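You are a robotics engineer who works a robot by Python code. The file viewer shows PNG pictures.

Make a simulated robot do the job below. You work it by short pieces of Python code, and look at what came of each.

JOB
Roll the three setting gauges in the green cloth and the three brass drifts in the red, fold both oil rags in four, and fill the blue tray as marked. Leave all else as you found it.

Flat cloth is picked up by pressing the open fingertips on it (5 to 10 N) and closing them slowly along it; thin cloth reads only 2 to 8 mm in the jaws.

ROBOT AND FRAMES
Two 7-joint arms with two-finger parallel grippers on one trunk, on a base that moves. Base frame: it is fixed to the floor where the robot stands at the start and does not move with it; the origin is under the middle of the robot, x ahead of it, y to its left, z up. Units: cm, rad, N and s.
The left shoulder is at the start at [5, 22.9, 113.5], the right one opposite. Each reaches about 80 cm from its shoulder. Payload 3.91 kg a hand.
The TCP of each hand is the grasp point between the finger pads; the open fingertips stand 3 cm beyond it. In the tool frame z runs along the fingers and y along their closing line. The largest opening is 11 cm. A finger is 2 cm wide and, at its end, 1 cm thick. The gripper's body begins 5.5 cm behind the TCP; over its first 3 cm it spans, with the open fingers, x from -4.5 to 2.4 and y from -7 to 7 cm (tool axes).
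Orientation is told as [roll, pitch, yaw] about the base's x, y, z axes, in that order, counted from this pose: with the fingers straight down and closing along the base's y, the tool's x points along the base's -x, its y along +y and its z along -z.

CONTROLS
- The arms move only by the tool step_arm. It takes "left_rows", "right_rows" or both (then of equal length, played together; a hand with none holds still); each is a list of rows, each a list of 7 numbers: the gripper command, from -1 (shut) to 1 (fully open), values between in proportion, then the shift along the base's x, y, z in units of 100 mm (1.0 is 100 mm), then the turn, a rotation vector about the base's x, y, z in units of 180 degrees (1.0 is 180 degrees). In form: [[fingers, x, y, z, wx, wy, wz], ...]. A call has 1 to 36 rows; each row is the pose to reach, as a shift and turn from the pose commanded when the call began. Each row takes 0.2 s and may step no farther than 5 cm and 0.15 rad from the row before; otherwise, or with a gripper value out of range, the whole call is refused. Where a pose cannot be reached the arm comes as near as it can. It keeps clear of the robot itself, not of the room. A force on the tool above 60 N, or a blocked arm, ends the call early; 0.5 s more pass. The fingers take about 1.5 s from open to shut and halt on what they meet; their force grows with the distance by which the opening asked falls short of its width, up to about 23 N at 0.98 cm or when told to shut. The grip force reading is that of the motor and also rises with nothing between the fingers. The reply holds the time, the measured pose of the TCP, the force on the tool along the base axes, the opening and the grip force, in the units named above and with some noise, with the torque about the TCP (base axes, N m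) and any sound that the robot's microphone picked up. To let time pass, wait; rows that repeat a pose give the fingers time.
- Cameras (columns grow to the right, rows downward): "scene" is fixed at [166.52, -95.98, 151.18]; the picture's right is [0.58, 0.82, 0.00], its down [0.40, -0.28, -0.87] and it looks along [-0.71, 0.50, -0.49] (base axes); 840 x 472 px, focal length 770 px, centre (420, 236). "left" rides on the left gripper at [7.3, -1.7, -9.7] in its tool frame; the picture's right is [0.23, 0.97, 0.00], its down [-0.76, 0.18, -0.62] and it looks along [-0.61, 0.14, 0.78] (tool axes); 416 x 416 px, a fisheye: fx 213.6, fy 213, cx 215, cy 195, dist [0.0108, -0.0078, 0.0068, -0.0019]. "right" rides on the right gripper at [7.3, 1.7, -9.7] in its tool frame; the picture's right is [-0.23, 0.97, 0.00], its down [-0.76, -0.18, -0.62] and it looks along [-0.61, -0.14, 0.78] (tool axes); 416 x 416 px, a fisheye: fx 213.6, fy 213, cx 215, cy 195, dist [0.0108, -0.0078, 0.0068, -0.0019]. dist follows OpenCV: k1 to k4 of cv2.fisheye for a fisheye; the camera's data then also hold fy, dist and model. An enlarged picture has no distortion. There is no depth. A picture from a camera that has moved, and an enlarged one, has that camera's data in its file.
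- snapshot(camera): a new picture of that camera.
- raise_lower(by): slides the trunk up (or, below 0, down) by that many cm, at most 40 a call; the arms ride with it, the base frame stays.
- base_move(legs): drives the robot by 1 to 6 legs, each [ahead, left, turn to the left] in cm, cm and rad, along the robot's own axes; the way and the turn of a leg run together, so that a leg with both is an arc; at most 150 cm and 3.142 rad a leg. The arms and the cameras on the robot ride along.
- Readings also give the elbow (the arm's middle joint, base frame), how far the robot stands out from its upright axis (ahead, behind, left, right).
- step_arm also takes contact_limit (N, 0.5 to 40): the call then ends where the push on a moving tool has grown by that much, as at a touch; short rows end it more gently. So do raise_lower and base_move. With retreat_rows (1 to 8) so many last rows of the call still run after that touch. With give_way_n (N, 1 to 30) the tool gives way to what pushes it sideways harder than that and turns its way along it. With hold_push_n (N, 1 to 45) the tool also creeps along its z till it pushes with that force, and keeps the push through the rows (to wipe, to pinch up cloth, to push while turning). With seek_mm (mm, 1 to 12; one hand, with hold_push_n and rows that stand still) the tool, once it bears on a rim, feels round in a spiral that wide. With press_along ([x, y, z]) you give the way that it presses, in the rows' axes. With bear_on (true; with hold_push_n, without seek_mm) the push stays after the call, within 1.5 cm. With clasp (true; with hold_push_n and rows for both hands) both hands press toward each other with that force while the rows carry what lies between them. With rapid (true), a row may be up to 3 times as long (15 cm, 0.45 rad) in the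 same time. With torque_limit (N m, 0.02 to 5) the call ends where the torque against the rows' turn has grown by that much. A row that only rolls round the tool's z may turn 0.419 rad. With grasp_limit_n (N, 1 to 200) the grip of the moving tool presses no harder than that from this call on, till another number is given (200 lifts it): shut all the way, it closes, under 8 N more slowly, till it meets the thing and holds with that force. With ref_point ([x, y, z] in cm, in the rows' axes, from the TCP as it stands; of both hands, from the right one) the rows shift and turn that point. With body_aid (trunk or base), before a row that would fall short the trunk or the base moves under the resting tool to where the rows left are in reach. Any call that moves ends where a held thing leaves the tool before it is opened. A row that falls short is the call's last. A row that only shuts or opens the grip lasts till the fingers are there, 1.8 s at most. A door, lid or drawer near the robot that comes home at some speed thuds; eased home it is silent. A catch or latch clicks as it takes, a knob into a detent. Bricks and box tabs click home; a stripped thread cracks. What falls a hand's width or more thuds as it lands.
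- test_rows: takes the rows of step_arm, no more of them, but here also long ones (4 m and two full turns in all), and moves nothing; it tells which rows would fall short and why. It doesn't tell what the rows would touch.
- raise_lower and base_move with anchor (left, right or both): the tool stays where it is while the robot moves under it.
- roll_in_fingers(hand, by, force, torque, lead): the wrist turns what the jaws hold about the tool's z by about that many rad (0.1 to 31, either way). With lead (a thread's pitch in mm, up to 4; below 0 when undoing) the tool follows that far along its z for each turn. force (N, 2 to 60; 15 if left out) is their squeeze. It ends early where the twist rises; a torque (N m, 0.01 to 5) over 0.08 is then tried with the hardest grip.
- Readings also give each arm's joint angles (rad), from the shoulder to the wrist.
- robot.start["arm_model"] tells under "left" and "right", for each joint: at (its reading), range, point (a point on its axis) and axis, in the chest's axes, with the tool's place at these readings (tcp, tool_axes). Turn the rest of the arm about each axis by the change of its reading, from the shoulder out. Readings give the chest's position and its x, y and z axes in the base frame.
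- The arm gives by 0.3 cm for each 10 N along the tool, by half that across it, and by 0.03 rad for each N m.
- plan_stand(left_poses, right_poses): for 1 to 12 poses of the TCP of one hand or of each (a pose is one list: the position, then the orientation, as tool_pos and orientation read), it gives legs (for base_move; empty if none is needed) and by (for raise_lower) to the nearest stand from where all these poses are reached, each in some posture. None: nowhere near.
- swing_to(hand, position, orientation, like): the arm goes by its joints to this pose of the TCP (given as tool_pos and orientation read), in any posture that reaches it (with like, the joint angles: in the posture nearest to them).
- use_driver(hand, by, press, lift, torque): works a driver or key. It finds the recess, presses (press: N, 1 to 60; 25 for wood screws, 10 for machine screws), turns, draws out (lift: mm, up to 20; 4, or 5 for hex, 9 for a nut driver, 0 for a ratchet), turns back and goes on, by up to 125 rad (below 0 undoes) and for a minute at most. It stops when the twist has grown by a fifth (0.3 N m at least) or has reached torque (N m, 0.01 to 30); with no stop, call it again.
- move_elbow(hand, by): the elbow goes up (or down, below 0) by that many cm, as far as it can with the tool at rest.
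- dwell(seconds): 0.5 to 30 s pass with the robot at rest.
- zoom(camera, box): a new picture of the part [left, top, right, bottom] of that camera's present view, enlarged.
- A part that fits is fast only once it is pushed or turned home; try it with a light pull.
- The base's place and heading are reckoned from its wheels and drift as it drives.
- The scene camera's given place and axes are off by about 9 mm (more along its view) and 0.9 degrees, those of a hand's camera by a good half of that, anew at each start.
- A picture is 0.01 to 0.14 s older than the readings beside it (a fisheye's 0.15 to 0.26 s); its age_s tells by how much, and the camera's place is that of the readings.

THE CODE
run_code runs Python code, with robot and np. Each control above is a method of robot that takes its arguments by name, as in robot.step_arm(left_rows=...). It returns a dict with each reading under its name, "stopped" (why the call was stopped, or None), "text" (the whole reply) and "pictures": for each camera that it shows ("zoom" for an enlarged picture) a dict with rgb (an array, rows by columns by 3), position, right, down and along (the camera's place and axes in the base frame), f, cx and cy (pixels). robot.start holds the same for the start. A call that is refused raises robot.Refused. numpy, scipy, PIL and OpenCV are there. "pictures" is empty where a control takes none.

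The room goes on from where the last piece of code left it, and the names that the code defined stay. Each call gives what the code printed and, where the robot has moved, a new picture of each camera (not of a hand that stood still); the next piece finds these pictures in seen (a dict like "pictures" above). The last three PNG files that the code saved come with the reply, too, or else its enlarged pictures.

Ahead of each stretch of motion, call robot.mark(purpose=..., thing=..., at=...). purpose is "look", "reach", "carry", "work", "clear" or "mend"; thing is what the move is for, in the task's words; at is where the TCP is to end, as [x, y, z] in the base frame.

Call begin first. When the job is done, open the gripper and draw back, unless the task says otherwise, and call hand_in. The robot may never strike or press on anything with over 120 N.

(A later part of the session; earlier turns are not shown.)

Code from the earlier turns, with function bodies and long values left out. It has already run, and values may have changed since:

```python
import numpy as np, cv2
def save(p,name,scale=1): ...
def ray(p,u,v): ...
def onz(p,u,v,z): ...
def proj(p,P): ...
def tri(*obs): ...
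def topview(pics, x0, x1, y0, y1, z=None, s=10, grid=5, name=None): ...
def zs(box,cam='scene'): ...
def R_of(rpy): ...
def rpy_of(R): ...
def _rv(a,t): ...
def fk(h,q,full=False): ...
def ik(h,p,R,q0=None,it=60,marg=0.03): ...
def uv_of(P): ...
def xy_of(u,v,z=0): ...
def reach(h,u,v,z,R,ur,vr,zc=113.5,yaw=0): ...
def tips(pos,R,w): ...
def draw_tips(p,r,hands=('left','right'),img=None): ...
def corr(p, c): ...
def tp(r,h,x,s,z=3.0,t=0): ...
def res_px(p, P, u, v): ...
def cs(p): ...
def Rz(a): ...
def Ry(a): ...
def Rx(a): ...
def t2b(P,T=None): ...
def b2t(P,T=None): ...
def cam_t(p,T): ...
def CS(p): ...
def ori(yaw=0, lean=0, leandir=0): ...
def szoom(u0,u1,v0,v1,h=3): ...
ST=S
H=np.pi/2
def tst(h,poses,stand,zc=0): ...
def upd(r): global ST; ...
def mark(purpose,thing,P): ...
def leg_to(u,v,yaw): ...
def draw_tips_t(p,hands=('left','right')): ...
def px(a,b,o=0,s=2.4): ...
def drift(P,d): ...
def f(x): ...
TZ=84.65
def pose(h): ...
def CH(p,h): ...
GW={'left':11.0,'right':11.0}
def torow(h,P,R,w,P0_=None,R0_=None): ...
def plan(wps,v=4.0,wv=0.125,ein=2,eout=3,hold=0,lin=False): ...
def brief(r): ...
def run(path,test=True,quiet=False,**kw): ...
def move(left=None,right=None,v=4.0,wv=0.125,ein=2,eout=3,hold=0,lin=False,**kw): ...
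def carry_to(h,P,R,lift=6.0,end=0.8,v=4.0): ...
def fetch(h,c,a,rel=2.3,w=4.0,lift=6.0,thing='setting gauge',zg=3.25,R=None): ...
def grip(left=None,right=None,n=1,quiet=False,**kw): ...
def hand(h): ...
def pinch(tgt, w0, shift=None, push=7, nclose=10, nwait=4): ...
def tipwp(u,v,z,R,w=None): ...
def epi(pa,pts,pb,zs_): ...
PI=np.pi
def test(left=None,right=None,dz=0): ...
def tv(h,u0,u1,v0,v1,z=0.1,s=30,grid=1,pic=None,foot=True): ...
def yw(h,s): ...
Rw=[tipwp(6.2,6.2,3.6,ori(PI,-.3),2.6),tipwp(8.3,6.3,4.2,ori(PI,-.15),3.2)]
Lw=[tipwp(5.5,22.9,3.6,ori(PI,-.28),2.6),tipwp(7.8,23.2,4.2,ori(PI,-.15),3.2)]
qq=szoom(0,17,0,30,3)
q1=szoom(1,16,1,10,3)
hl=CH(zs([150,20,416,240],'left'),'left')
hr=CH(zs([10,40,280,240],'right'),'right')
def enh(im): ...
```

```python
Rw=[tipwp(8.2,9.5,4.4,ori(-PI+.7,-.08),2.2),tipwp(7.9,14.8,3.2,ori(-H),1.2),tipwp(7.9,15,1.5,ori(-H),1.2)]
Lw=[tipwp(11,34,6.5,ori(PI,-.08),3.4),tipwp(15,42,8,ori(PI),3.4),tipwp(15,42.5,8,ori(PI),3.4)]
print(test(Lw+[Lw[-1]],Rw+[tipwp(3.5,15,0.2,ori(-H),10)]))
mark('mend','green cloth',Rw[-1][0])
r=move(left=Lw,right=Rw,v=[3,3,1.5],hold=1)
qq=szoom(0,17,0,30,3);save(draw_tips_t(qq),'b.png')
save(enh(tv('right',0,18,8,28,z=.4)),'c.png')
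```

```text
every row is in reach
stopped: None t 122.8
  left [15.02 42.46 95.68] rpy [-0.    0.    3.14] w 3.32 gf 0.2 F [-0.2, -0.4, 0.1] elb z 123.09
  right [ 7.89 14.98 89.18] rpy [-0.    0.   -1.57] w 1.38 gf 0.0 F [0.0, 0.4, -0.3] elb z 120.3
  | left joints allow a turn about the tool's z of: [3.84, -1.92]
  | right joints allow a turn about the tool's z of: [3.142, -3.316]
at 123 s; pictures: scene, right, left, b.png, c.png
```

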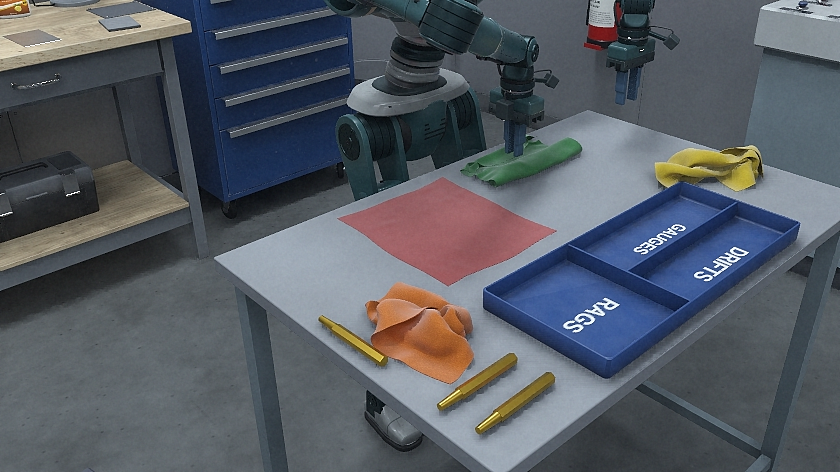

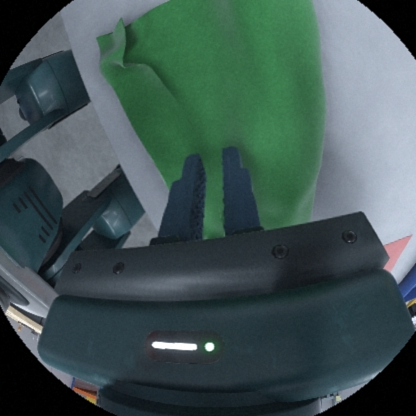

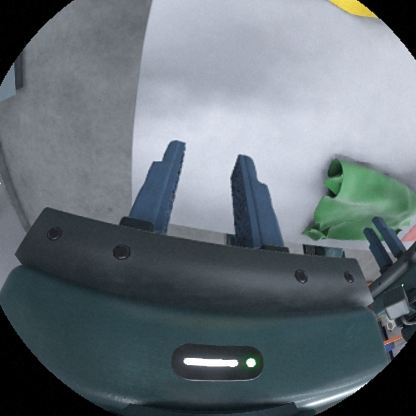

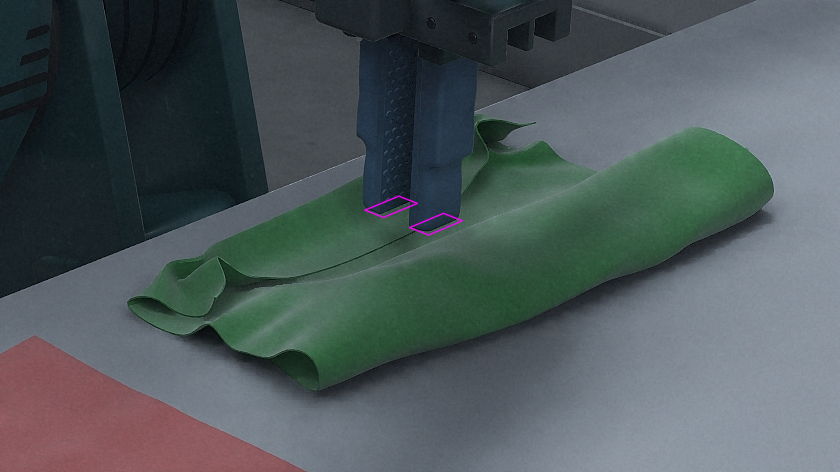

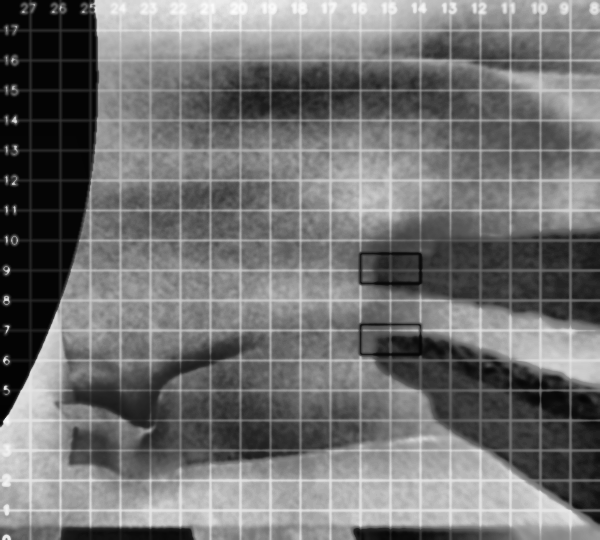

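```python
R_=ori(-H)
rows=[torow('right',np.array([7.6,15,TZ+3.75]),R_,1.2)]*4
for s in np.linspace(0,1,7)[1:]: rows.append(torow('right',np.array([7.6-2.1*s,15,TZ+3.75]),R_,1.2+4.2*s))
GW['right']=5.4
mark('mend','green cloth',(3.5,15,TZ+3.3))
r=upd(robot.step_arm(right_rows=rows,hold_push_n=2.5));brief(r);print(ST['right_ft_torque'])
qq=szoom(0,17,0,30,3);save(qq,'b.png')
```

```text
stopped: None t 125.5
  left [15.01 42.45 95.68] rpy [-0.    0.    3.14] w 3.32 gf 0.0 F [-0.3, -0.6, 0.0] elb z 123.09
  right [ 5.48 15.   87.71] rpy [ 0.01  0.   -1.57] w 5.16 gf 0.1 F [1.0, 0.7, 2.4] elb z 118.89
  | right joints allow a turn about the tool's z of: [3.142, -3.491]
[-0.05, -0.07, 0.0]
at 126 s; pictures: scene, right, b.png
```

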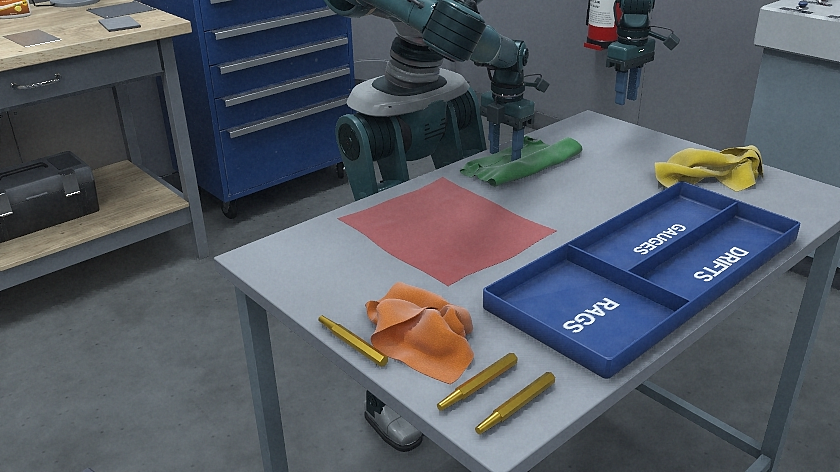

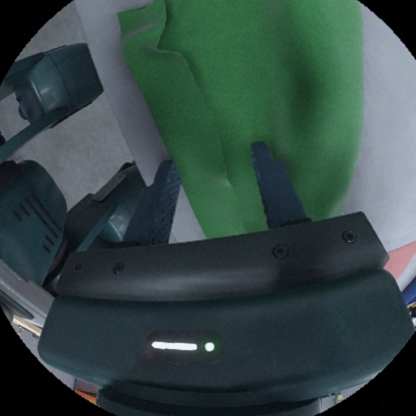

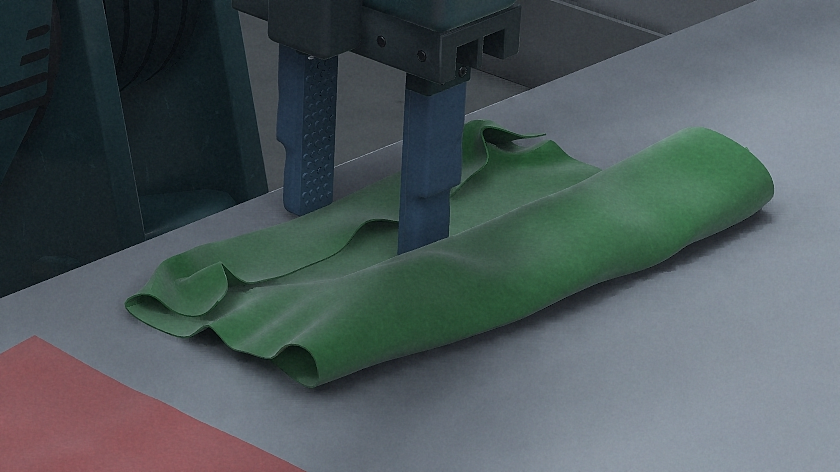

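```python
p=hand('right');print([onz(p,*pt,TZ+.4) for pt in ((229,185),(222,150),(205,110))],[onz(qq,*pt,TZ+z) for pt,z in (((395,222),.6),((340,255),.4),((300,272),.4))])
def lw(w): return -0.22/(w+1)
wp=[tipwp(5.6,15,1.6,ori(-H,-.03),5.2),tipwp(6.9,15,1.9,ori(-H,lw(2.2)),2.4),tipwp(7.1,15,1.7,ori(-H,lw(2.2)),2.2),tipwp(7.1,15,0.9,ori(-H,lw(2.2)),2.2)]
r=move(right=wp,v=[1.2,0.6,0.3,.7],quiet=True)
rows=[torow('right',*tipwp(7.1,15,0.45,ori(-H,lw(2.2)),2.2))]*3
for s in np.linspace(0,1,7)[1:]:
    w=2.2+3.6*s; rows.append(torow('right',*tipwp(7.1-1.7*s,15,0.45,ori(-H,lw(w)),w)))
GW['right']=5.8
r=upd(robot.step_arm(right_rows=rows,hold_push_n=2.5));brief(r);print(ST['right_ft_torque'])
qq=szoom(0,17,0,30,3);save(qq,'b.png')
```

```text
[array([ 6.13, 13.25, 85.05]), array([ 6.22, 16.05, 85.05]), array([ 5.82, 18.87, 85.05])] [array([ 6.45, 15.57, 85.25]), array([ 6.83, 11.94, 85.05]), array([ 6.87,  9.61, 85.05])]
stopped: None t 129.5
  left [15.02 42.44 95.68] rpy [-0.    0.    3.14] w 3.32 gf 0.1 F [-0.2, -0.5, -0.1] elb z 123.09
  right [ 5.34 15.03 87.8 ] rpy [ 0.04  0.   -1.57] w 5.78 gf 0.0 F [1.2, 0.3, 2.7] elb z 118.78
  | right joints allow a turn about the tool's z of: [3.142, -3.665]
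[-0.04, 0.09, 0.0]
at 130 s; pictures: scene, right, b.png
```

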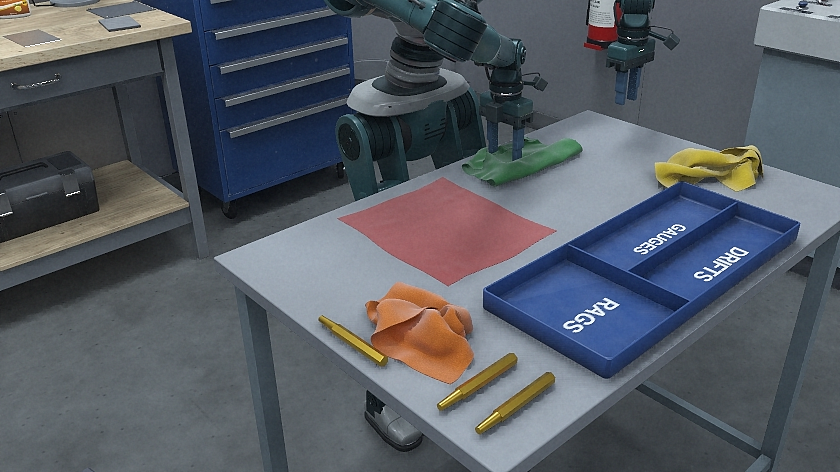

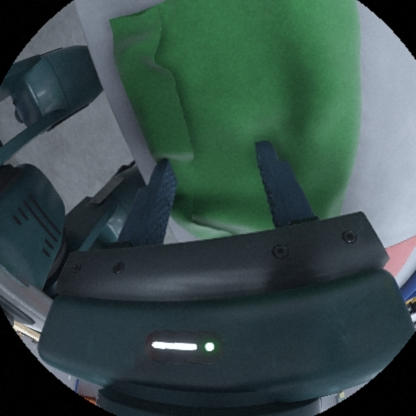

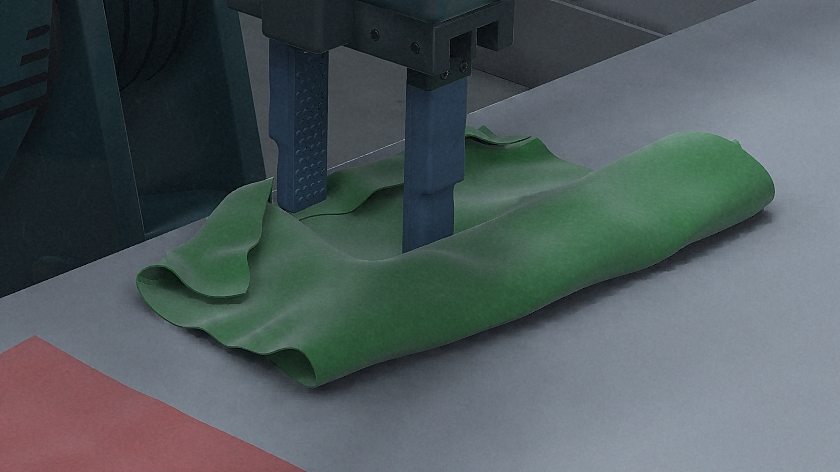

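```python
P,R=pose('right');z0=P[2]+3*R[2,2]-TZ;rows=[]
for s in np.linspace(0,1,8)[1:]:
    w=5.8+4.2*s; rows.append(torow('right',*tipwp(5.45-2.1*s,15,z0,ori(-H,-0.27/(w+1)),w)))
rows+=rows[-1:]
GW['right']=10.0
r=upd(robot.step_arm(right_rows=rows,hold_push_n=2.5));brief(r);print(ST['right_ft_torque'])
qq=szoom(-3,17,0,30,3);save(qq,'b.png')
```

```text
stopped: None t 131.7
  left [15.01 42.45 95.68] rpy [-0.    0.    3.14] w 3.32 gf 0.1 F [-0.2, -0.6, -0.1] elb z 123.09
  right [ 3.34 15.04 87.61] rpy [ 0.02  0.   -1.57] w 10.04 gf 0.5 F [1.1, 0.6, 2.1] elb z 118.12
  | right joints allow a turn about the tool's z of: [3.142, -3.84]
[-0.07, -0.1, -0.01]
at 132 s; pictures: scene, right, b.png
```

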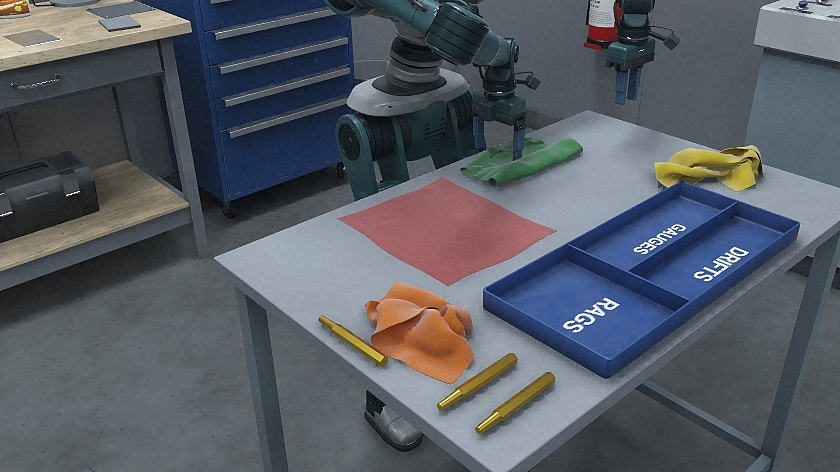

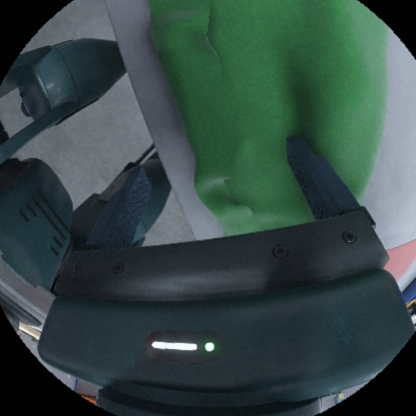

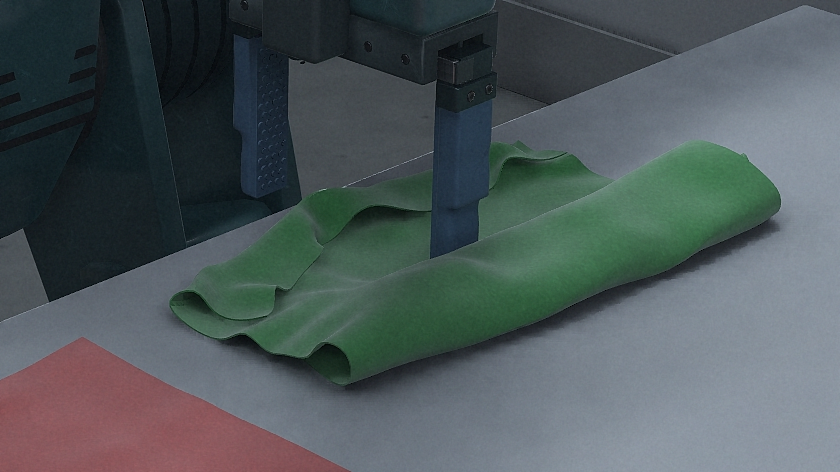

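```python
R_=ori(-H)
mark('work','green cloth',(19.5,15,TZ+5.3))
wp=[tipwp(3.5,15,2.4,R_,9.5),tipwp(6,15,3.9,R_,6.5),tipwp(9.0,15,4.2,R_,3.0),tipwp(10.6,15,3.9,R_,0.5),tipwp(10.9,15,3.0,R_,0)]
r=move(right=wp,v=[1.6,1.4,1.2,0.9,0.6],quiet=True,hold=1)
def stroke(h,u0,du,v,z,R,push=3,nwait=3,step=0.7,w=0):
    n=int(np.ceil(abs(du)/step));rows=[torow(h,*tipwp(u0,v,z,R,w))]*nwait
    for s in np.linspace(0,1,n+1)[1:]: rows.append(torow(h,*tipwp(u0+du*s,v,z,R,w)))
    GW[h]=w;r=upd(robot.step_arm(**{h+'_rows':rows},hold_push_n=push));brief(r);print(ST[h+'_ft_torque']);return r
r=stroke('right',10.9,5.0,15,2.6,R_)
qq=szoom(0,22,0,30,3);save(qq,'b.png')
save(enh(tv('right',2,24,8,30,z=1)),'c.png')
```

```text
stopped: None t 137.3
  left [15.   42.44 95.68] rpy [-0.    0.    3.14] w 3.32 gf 0.1 F [-0.1, -0.5, -0.1] elb z 123.09
  right [15.86 15.07 89.54] rpy [-0.    0.   -1.57] w 0.0 gf 17.7 F [-0.2, 0.0, 2.0] elb z 120.2
  | right joints allow a turn about the tool's z of: [3.491, -2.967]
[-0.07, 0.03, -0.02]
at 137 s; pictures: scene, right, b.png, c.png
```

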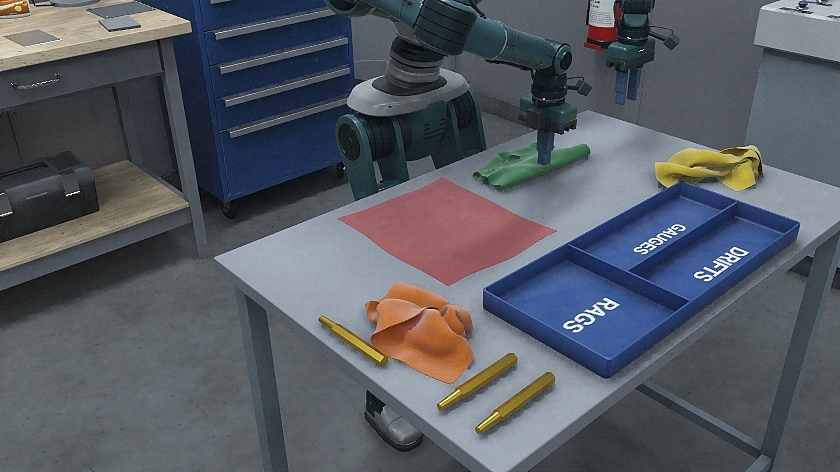

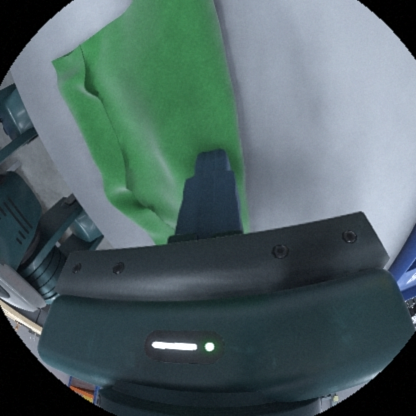

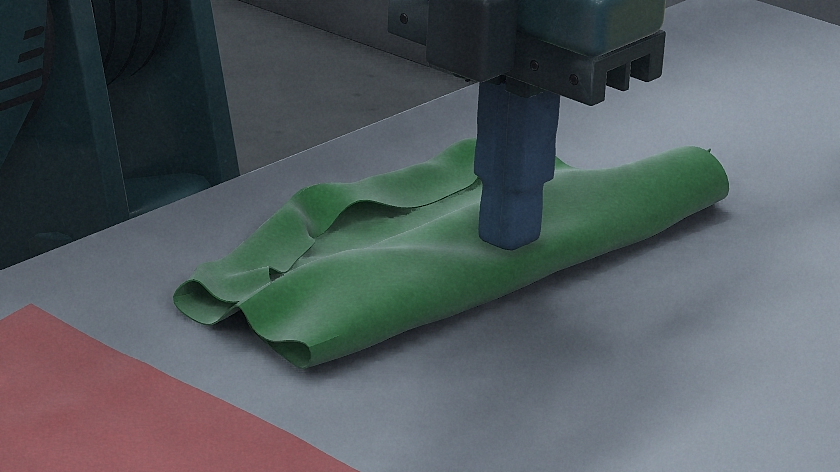

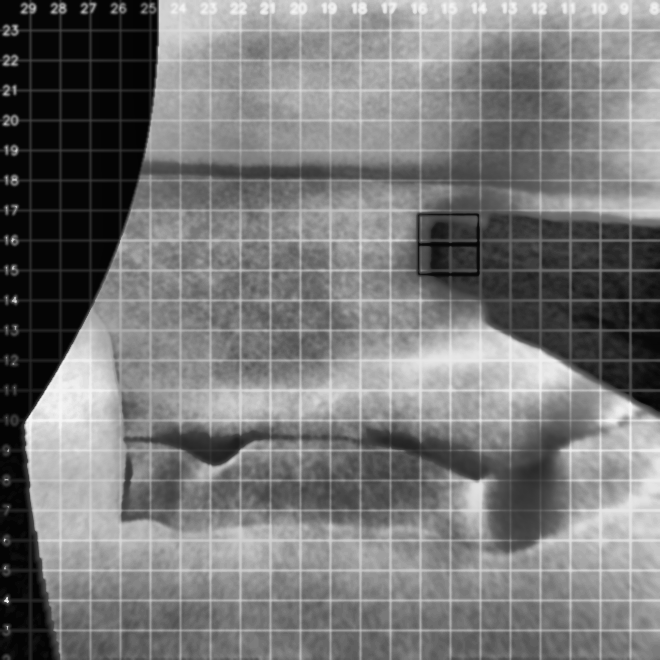

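```python
r=stroke('right',15.86,2.8,15,1.8,R_,nwait=1)
mark('reach','gauge roll',(16.6,15,TZ+3.4))
wp=[tipwp(18.6,15,3.2,R_,0.5),tipwp(17.8,15,3.8,R_,4.5),tipwp(16.5,15,3.8,R_,8.0),tipwp(16.4,15,3.5,R_,8.4)]
r=move(right=wp,v=[1.2,.35,.55,.4],hold=1)
qq=szoom(4,24,0,30,3);save(qq,'b.png')
save(enh(tv('right',4,26,6,28,z=1)),'c.png')
```

```text
stopped: None t 138.8
  left [15.02 42.45 95.68] rpy [-0.    0.    3.14] w 3.32 gf 0.1 F [-0.2, -0.5, -0.2] elb z 123.09
  right [18.75 14.96 89.42] rpy [ 0.   -0.   -1.57] w 0.0 gf 17.8 F [0.9, -0.4, 2.4] elb z 120.2
  | right joints allow a turn about the tool's z of: [3.142, -2.967]
[0.01, 0.02, 0.0]
stopped: None t 141.4
  left [15.02 42.45 95.68] rpy [-0.    0.    3.14] w 3.32 gf 0.0 F [-0.2, -0.6, -0.2] elb z 123.09
  right [16.35 14.97 91.07] rpy [ 0.    0.01 -1.57] w 8.34 gf 0.1 F [0.3, 0.1, -0.4] elb z 120.99
  | right joints allow a turn about the tool's z of: [2.967, -2.967]
at 141 s; pictures: scene, right, b.png, c.png
```

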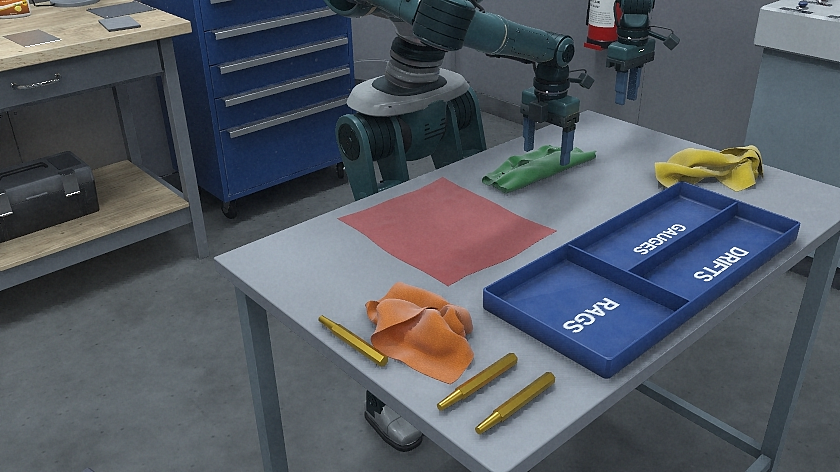

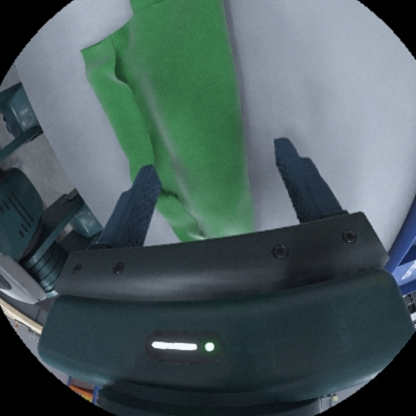

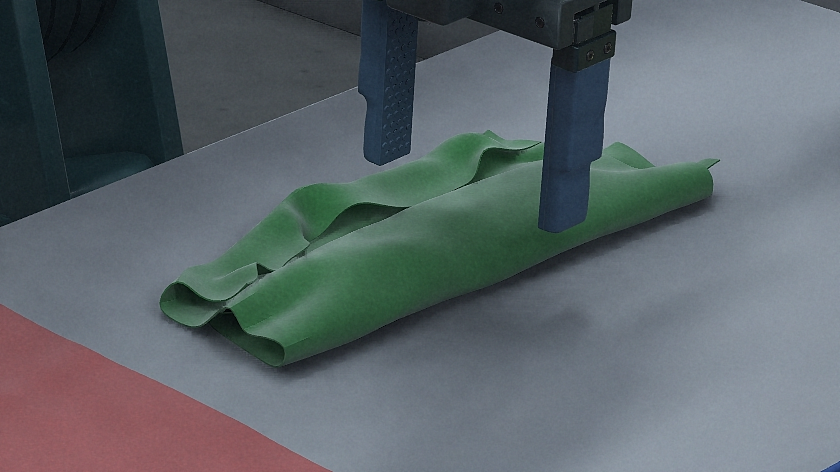

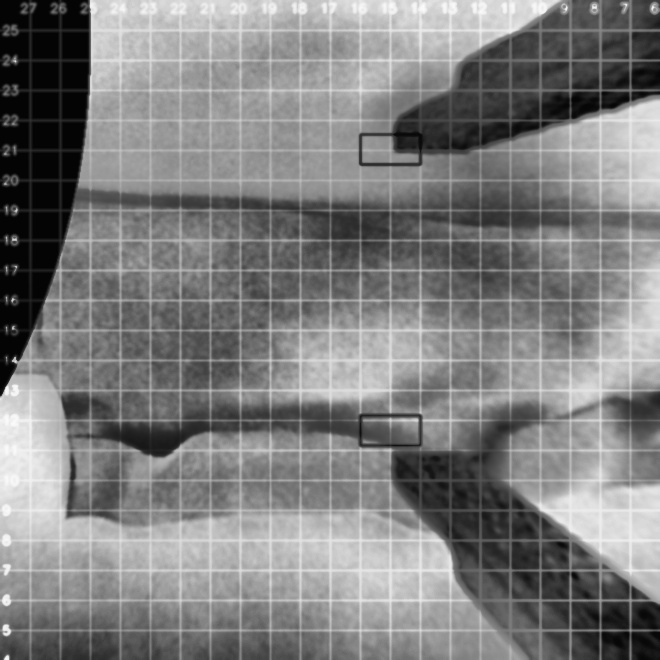

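```python
R_=ori(-H-0.04)
wp=[tipwp(16.1,15,2.2,R_,7.4),tipwp(16.05,15,0.5,R_,7.2)]
r=move(right=wp,v=[1,.8],quiet=True,contact_limit=6)
r=grip(right=0,n=2,grasp_limit_n=15)
qq=szoom(4,24,0,30,3);save(qq,'a.png')
```

```text
stopped: None t 144.4
  left [15.   42.45 95.68] rpy [-0.    0.    3.14] w 3.32 gf 0.0 F [-0.1, -0.5, -0.2] elb z 123.09
  right [16.03 15.06 88.24] rpy [-0.    0.   -1.61] w 5.37 gf 14.1 F [0.1, 0.1, 2.2] elb z 119.3
  | right joints allow a turn about the tool's z of: [3.491, -2.967]
at 144 s; pictures: scene, right, a.png
```

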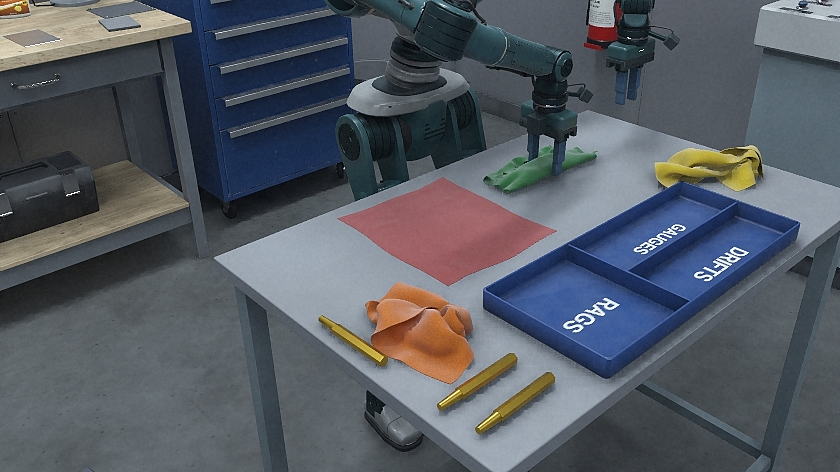

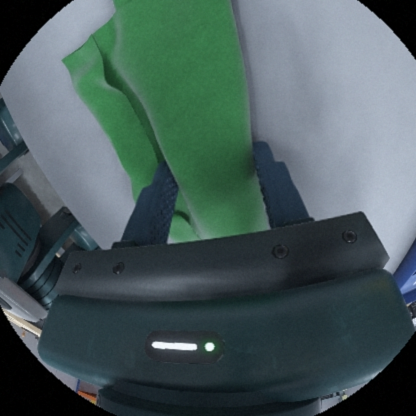

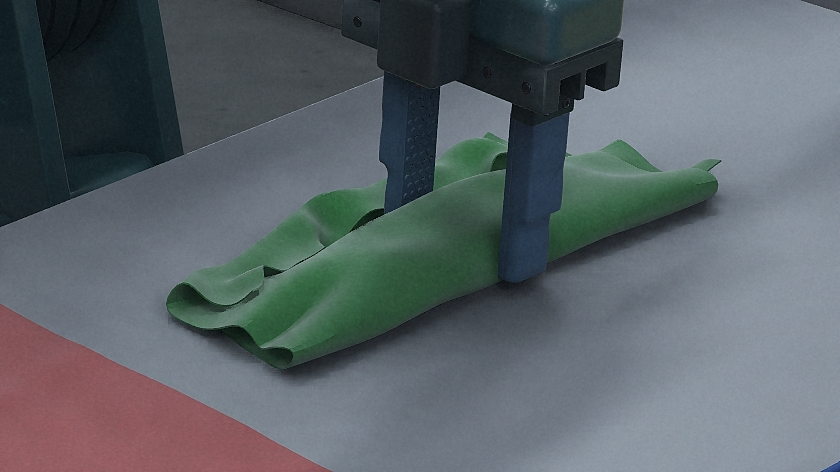

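```python
mark('carry','gauge roll',(47,8,TZ+4))
wp=[tipwp(16.0,15,4,R_),tipwp(17.5,14.5,9,R_),tipwp(22,13,11,R_)]
r=move(right=wp,v=[1.2,2,2.2],hold=2)
qq=szoom(12,30,-2,30,14);save(qq,'a.png')
hl=CH(zs([250,40,416,230],'left'),'left');save(hl,'b.png',2)
```

```text
stopped: stopped in row 5 (right hand): the held thing left the tool; the commanded pose is now the measured one t 145.6
  left [15.02 42.45 95.69] rpy [-0.    0.    3.14] w 3.32 gf 0.0 F [-0.1, -0.6, -0.3] elb z 123.09
  right [16.07 14.89 91.89] rpy [-0.    0.   -1.61] w 3.38 gf 0.0 F [0.0, 0.4, -0.4] elb z 121.28
  | right joints allow a turn about the tool's z of: [2.967, -2.967]
  | stopped in row 5 (right hand): the held thing left the tool; the commanded pose is now the measured one
at 147 s; pictures: scene, right, a.png, b.png
```

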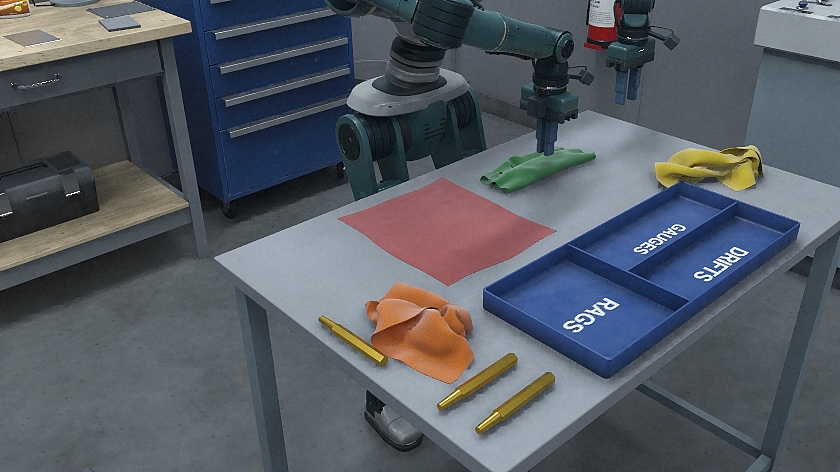

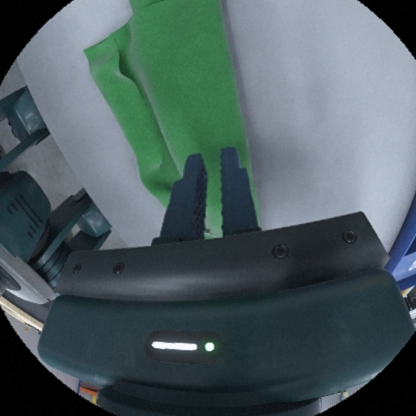

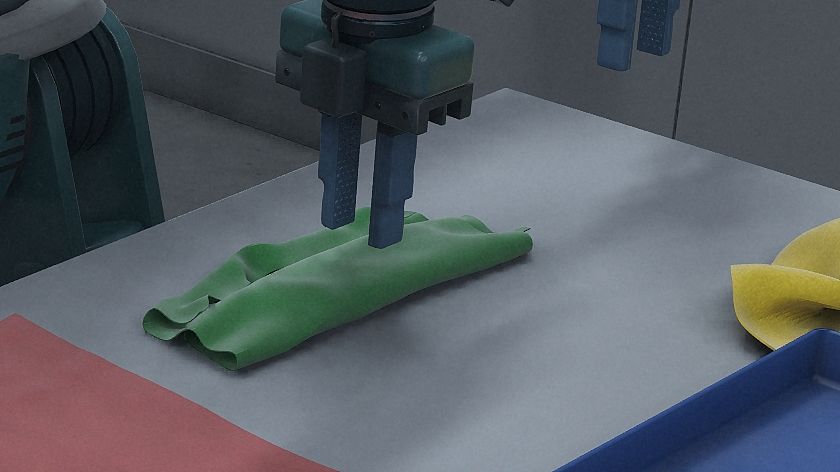

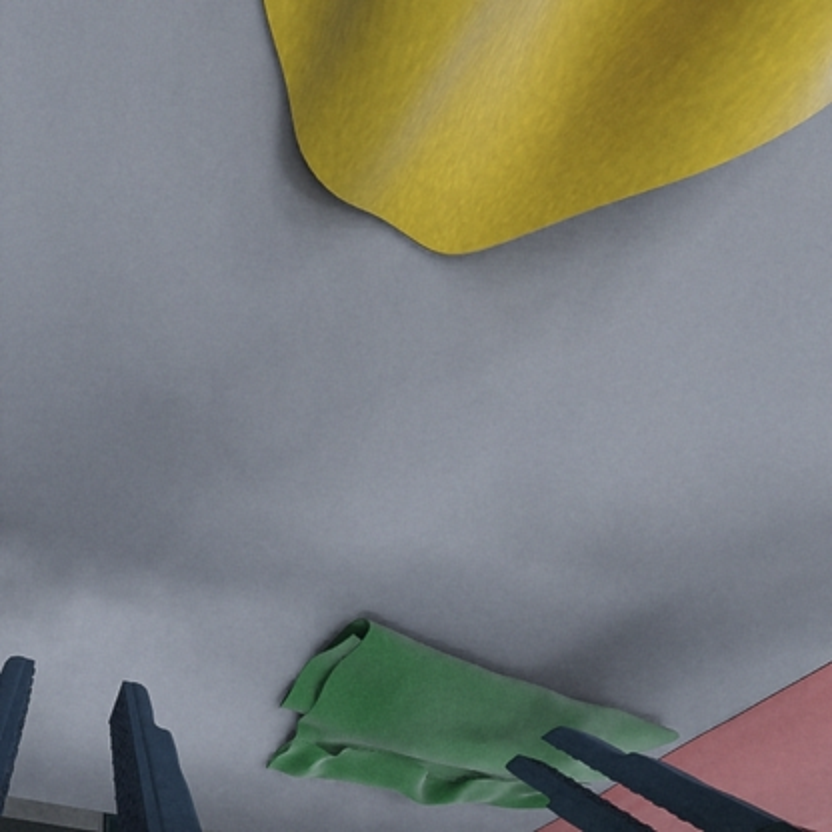

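```python
qq=szoom(6,21,0,30,3);save(qq,'a.png')
save(enh(tv('right',4,24,4,30,z=1)),'c.png')
for pt in ((420,353),): pass
q1=szoom(8,20,1,9,3);save(q1,'b.png')
```

```text
at 147 s; pictures: a.png, c.png, b.png
```

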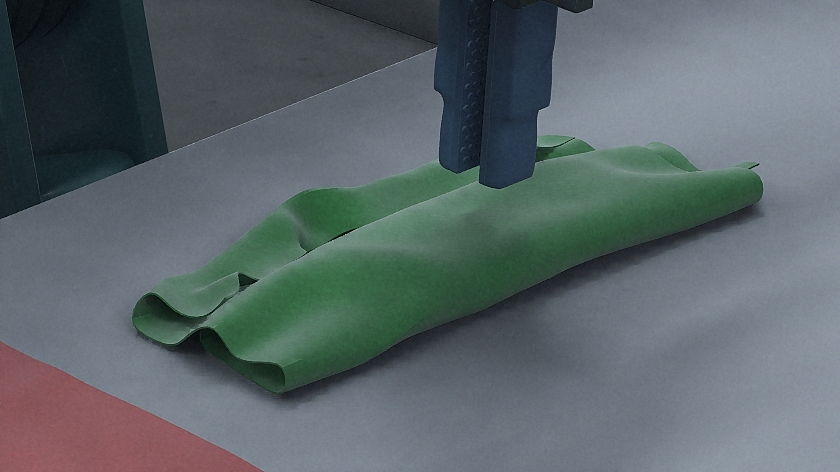

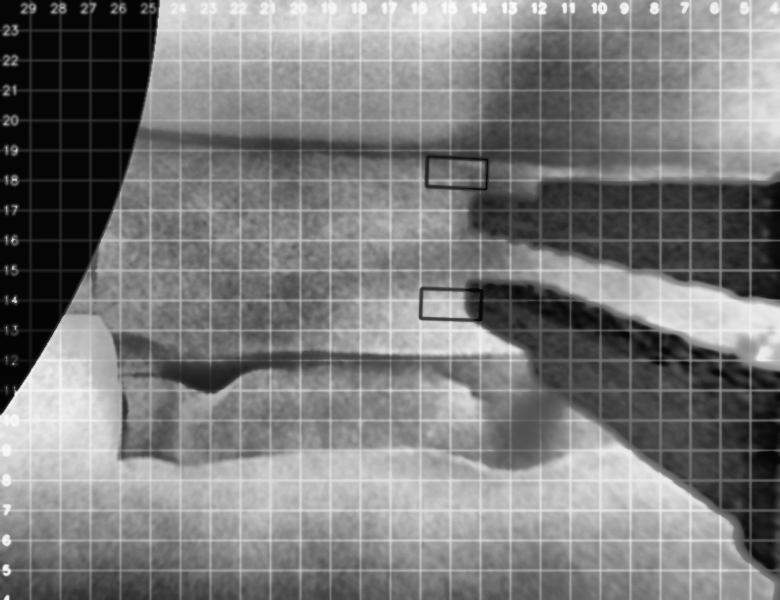

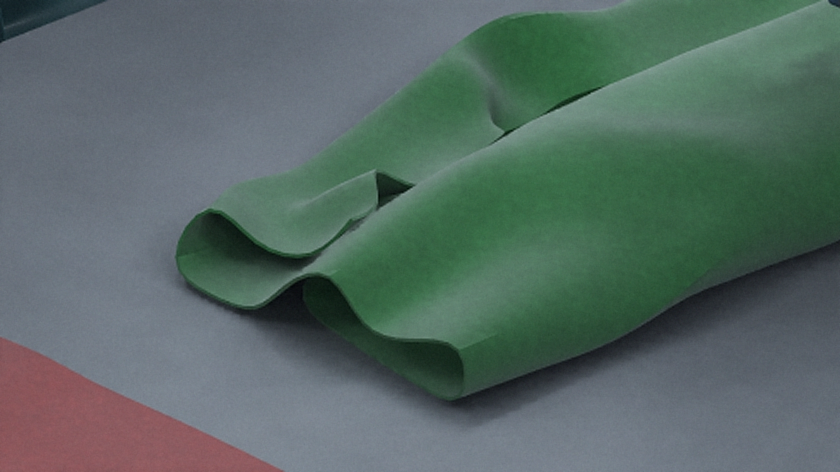

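```python
R_=ori(-H-0.05);GW['right']=1.5
mark('work','green cloth',(21.5,15,TZ+5))
r=move(right=[tipwp(14.4,15,3.8,R_,0.3),tipwp(13.5,15,2.9,R_,0)],v=[0.9,0.6],quiet=True,grasp_limit_n=200)
r=stroke('right',13.5,7.6,15,2.4,R_,step=0.8)
qq=szoom(10,27,0,30,3);save(qq,'b.png')
save(enh(tv('right',8,28,6,30,z=1)),'c.png')
```

```text
stopped: None t 151.3
  left [15.01 42.44 95.69] rpy [-0.    0.    3.14] w 3.32 gf 0.1 F [0.0, -0.4, -0.2] elb z 123.09
  right [21.11 14.96 89.56] rpy [-0.   -0.   -1.62] w 0.0 gf 17.2 F [0.0, -0.9, 2.6] elb z 119.7
  | right joints allow a turn about the tool's z of: [3.142, -2.793]
[-0.01, 0.05, -0.01]
at 151 s; pictures: scene, right, b.png, c.png
```

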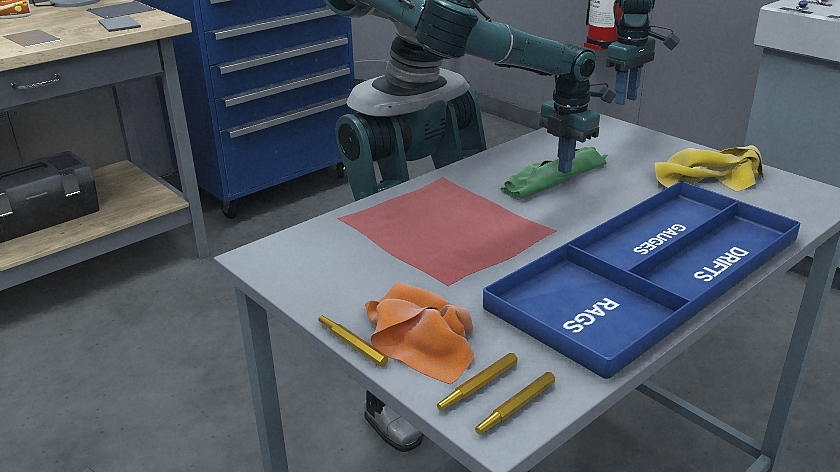

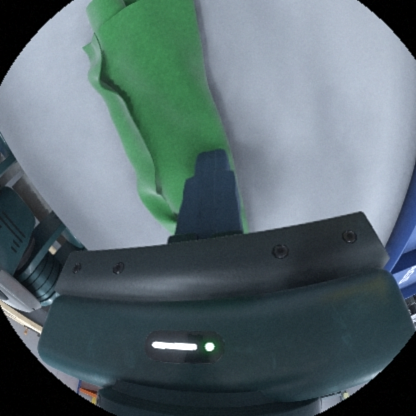

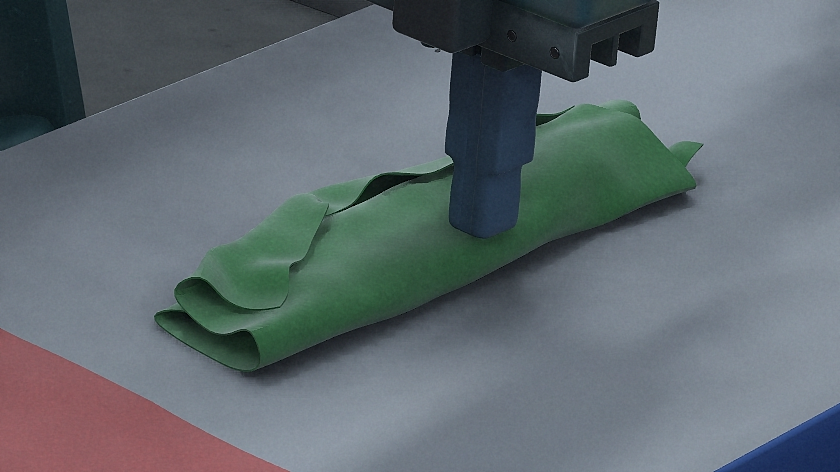

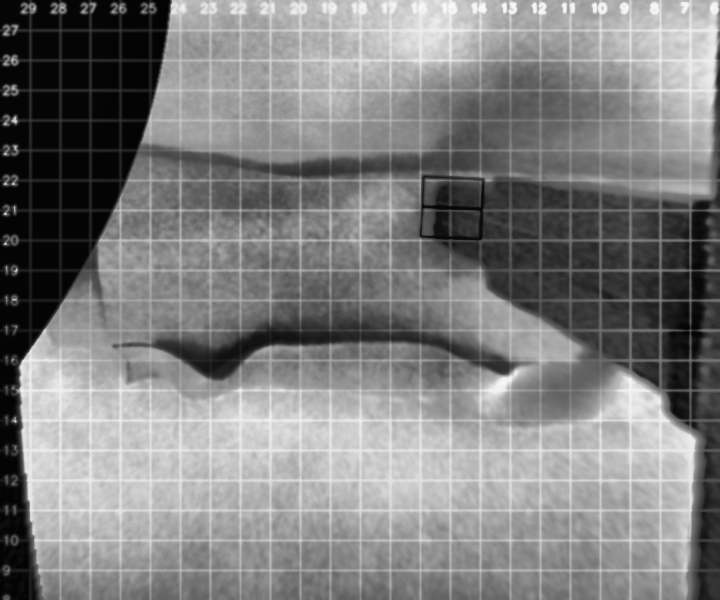

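```python
mark('work','green cloth',(12.5,15,TZ+3.8))
wp=[tipwp(21.0,15,2.55,R_),tipwp(18.5,15.3,2.45,R_),tipwp(16.2,15.3,2.25,R_),tipwp(14.6,15.3,1.6,R_),tipwp(13.3,15.3,0.7,R_)]
r=move(right=wp,v=[.6,1,.8,.7,.6],hold=1)
qq=szoom(8,25,0,30,3);save(qq,'b.png')
save(enh(tv('right',6,26,6,30,z=1)),'c.png')
```

```text
stopped: None t 154.7
  left [15.02 42.45 95.68] rpy [-0.    0.    3.14] w 3.32 gf 0.0 F [0.1, -0.5, -0.1] elb z 123.09
  right [13.26 15.27 88.22] rpy [ 0.    0.01 -1.61] w 0.0 gf 17.5 F [0.2, -0.1, -0.3] elb z 118.7
  | right joints allow a turn about the tool's z of: [3.491, -3.142]
at 155 s; pictures: scene, right, b.png, c.png
```

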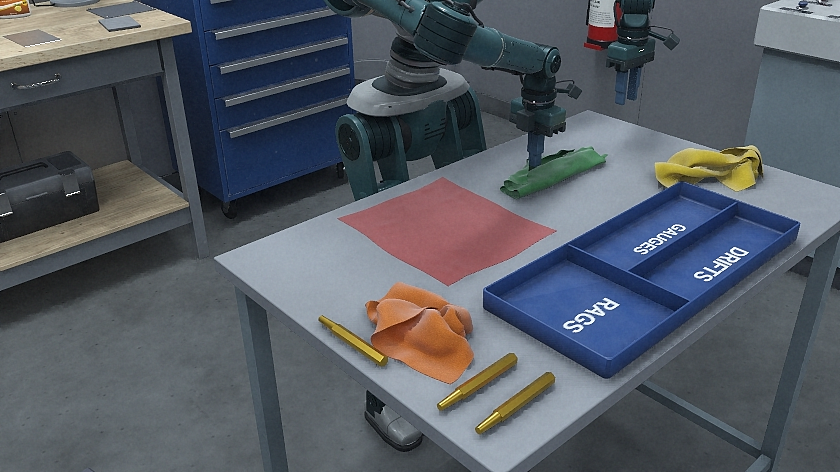

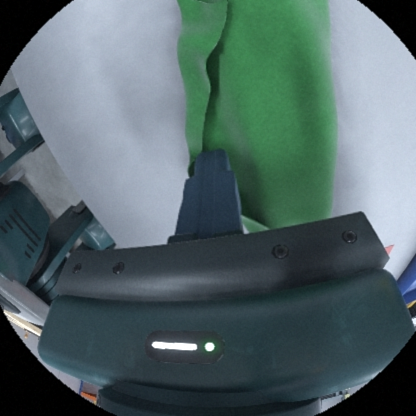

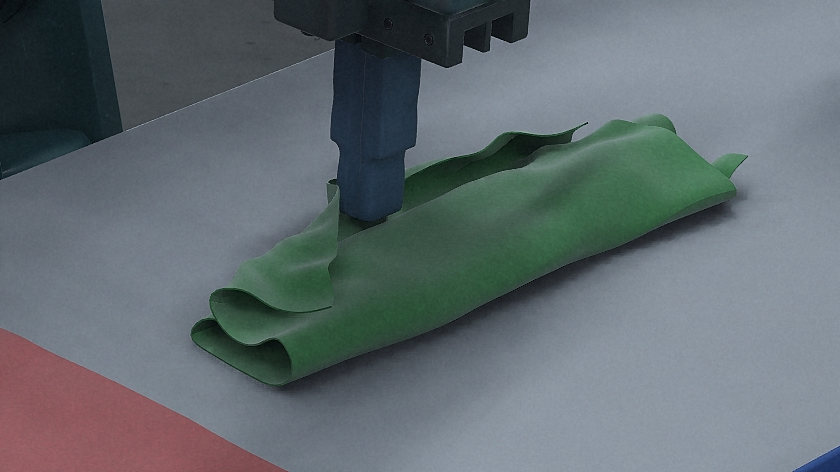

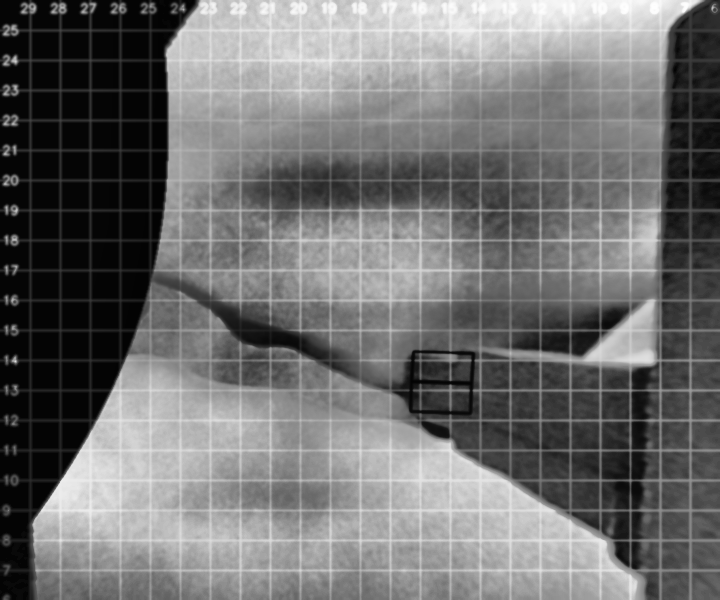

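```python
mark('work','green cloth',(12.6,5,TZ+3.6))
wp=[tipwp(13.3,12,0.6,R_),tipwp(13.0,8.5,0.55,R_),tipwp(12.6,5.0,0.5,R_)]
r=move(right=wp,v=1.1,hold=1)
qq=szoom(8,25,-2,30,3);save(qq,'b.png')
save(enh(tv('right',6,26,0,24,z=1)),'c.png')
```

```text
stopped: None t 157.5
  left [15.01 42.44 95.68] rpy [-0.    0.    3.14] w 3.32 gf 0.2 F [0.0, -0.4, 0.1] elb z 123.2
  right [12.6   5.   88.21] rpy [ 0.    0.   -1.62] w 0.0 gf 17.7 F [0.2, 0.5, -0.4] elb z 120.61
  | right joints allow a turn about the tool's z of: [3.491, -3.316]
at 158 s; pictures: scene, right, b.png, c.png
```

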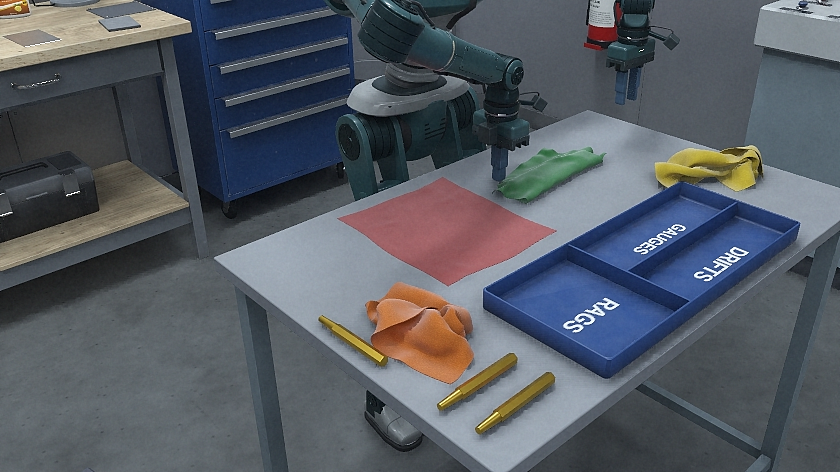

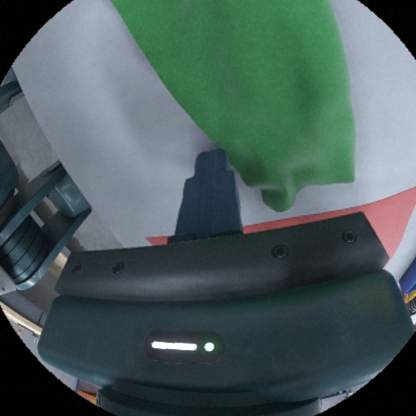

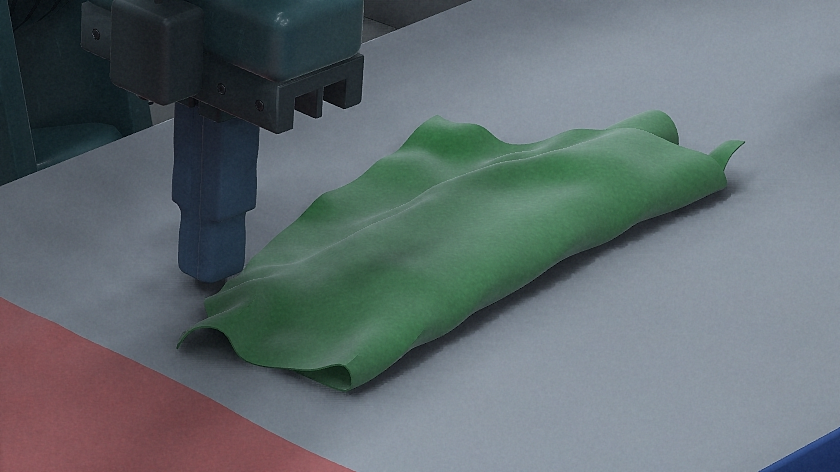

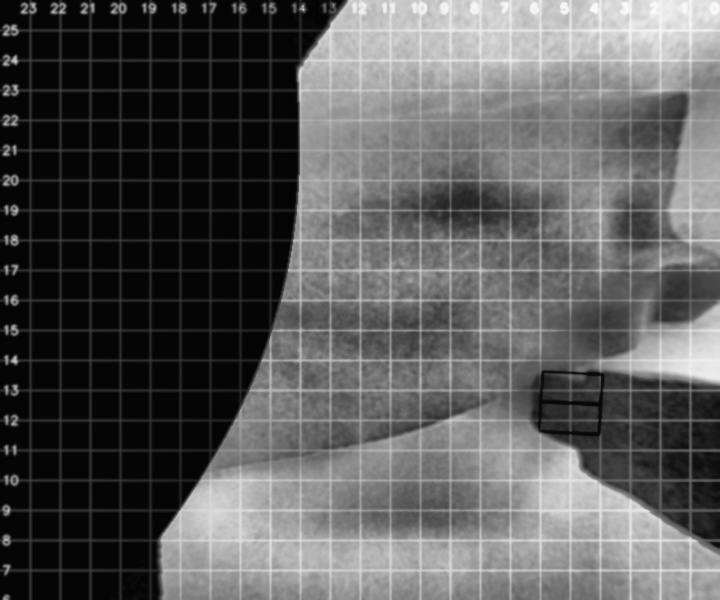

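```python
hl=CH(zs([280,100,416,236],'left'),'left');save(hl,'a.png',2)
hh=hand('left')
save(np.hstack([topview([hh,hl],6,28,10,34,z=TZ+.8,s=22,grid=2),topview(qq,6,28,-2,32,z=TZ+.5,s=22,grid=2)]),'c.png')
```

```text
at 158 s; pictures: a.png, c.png
```

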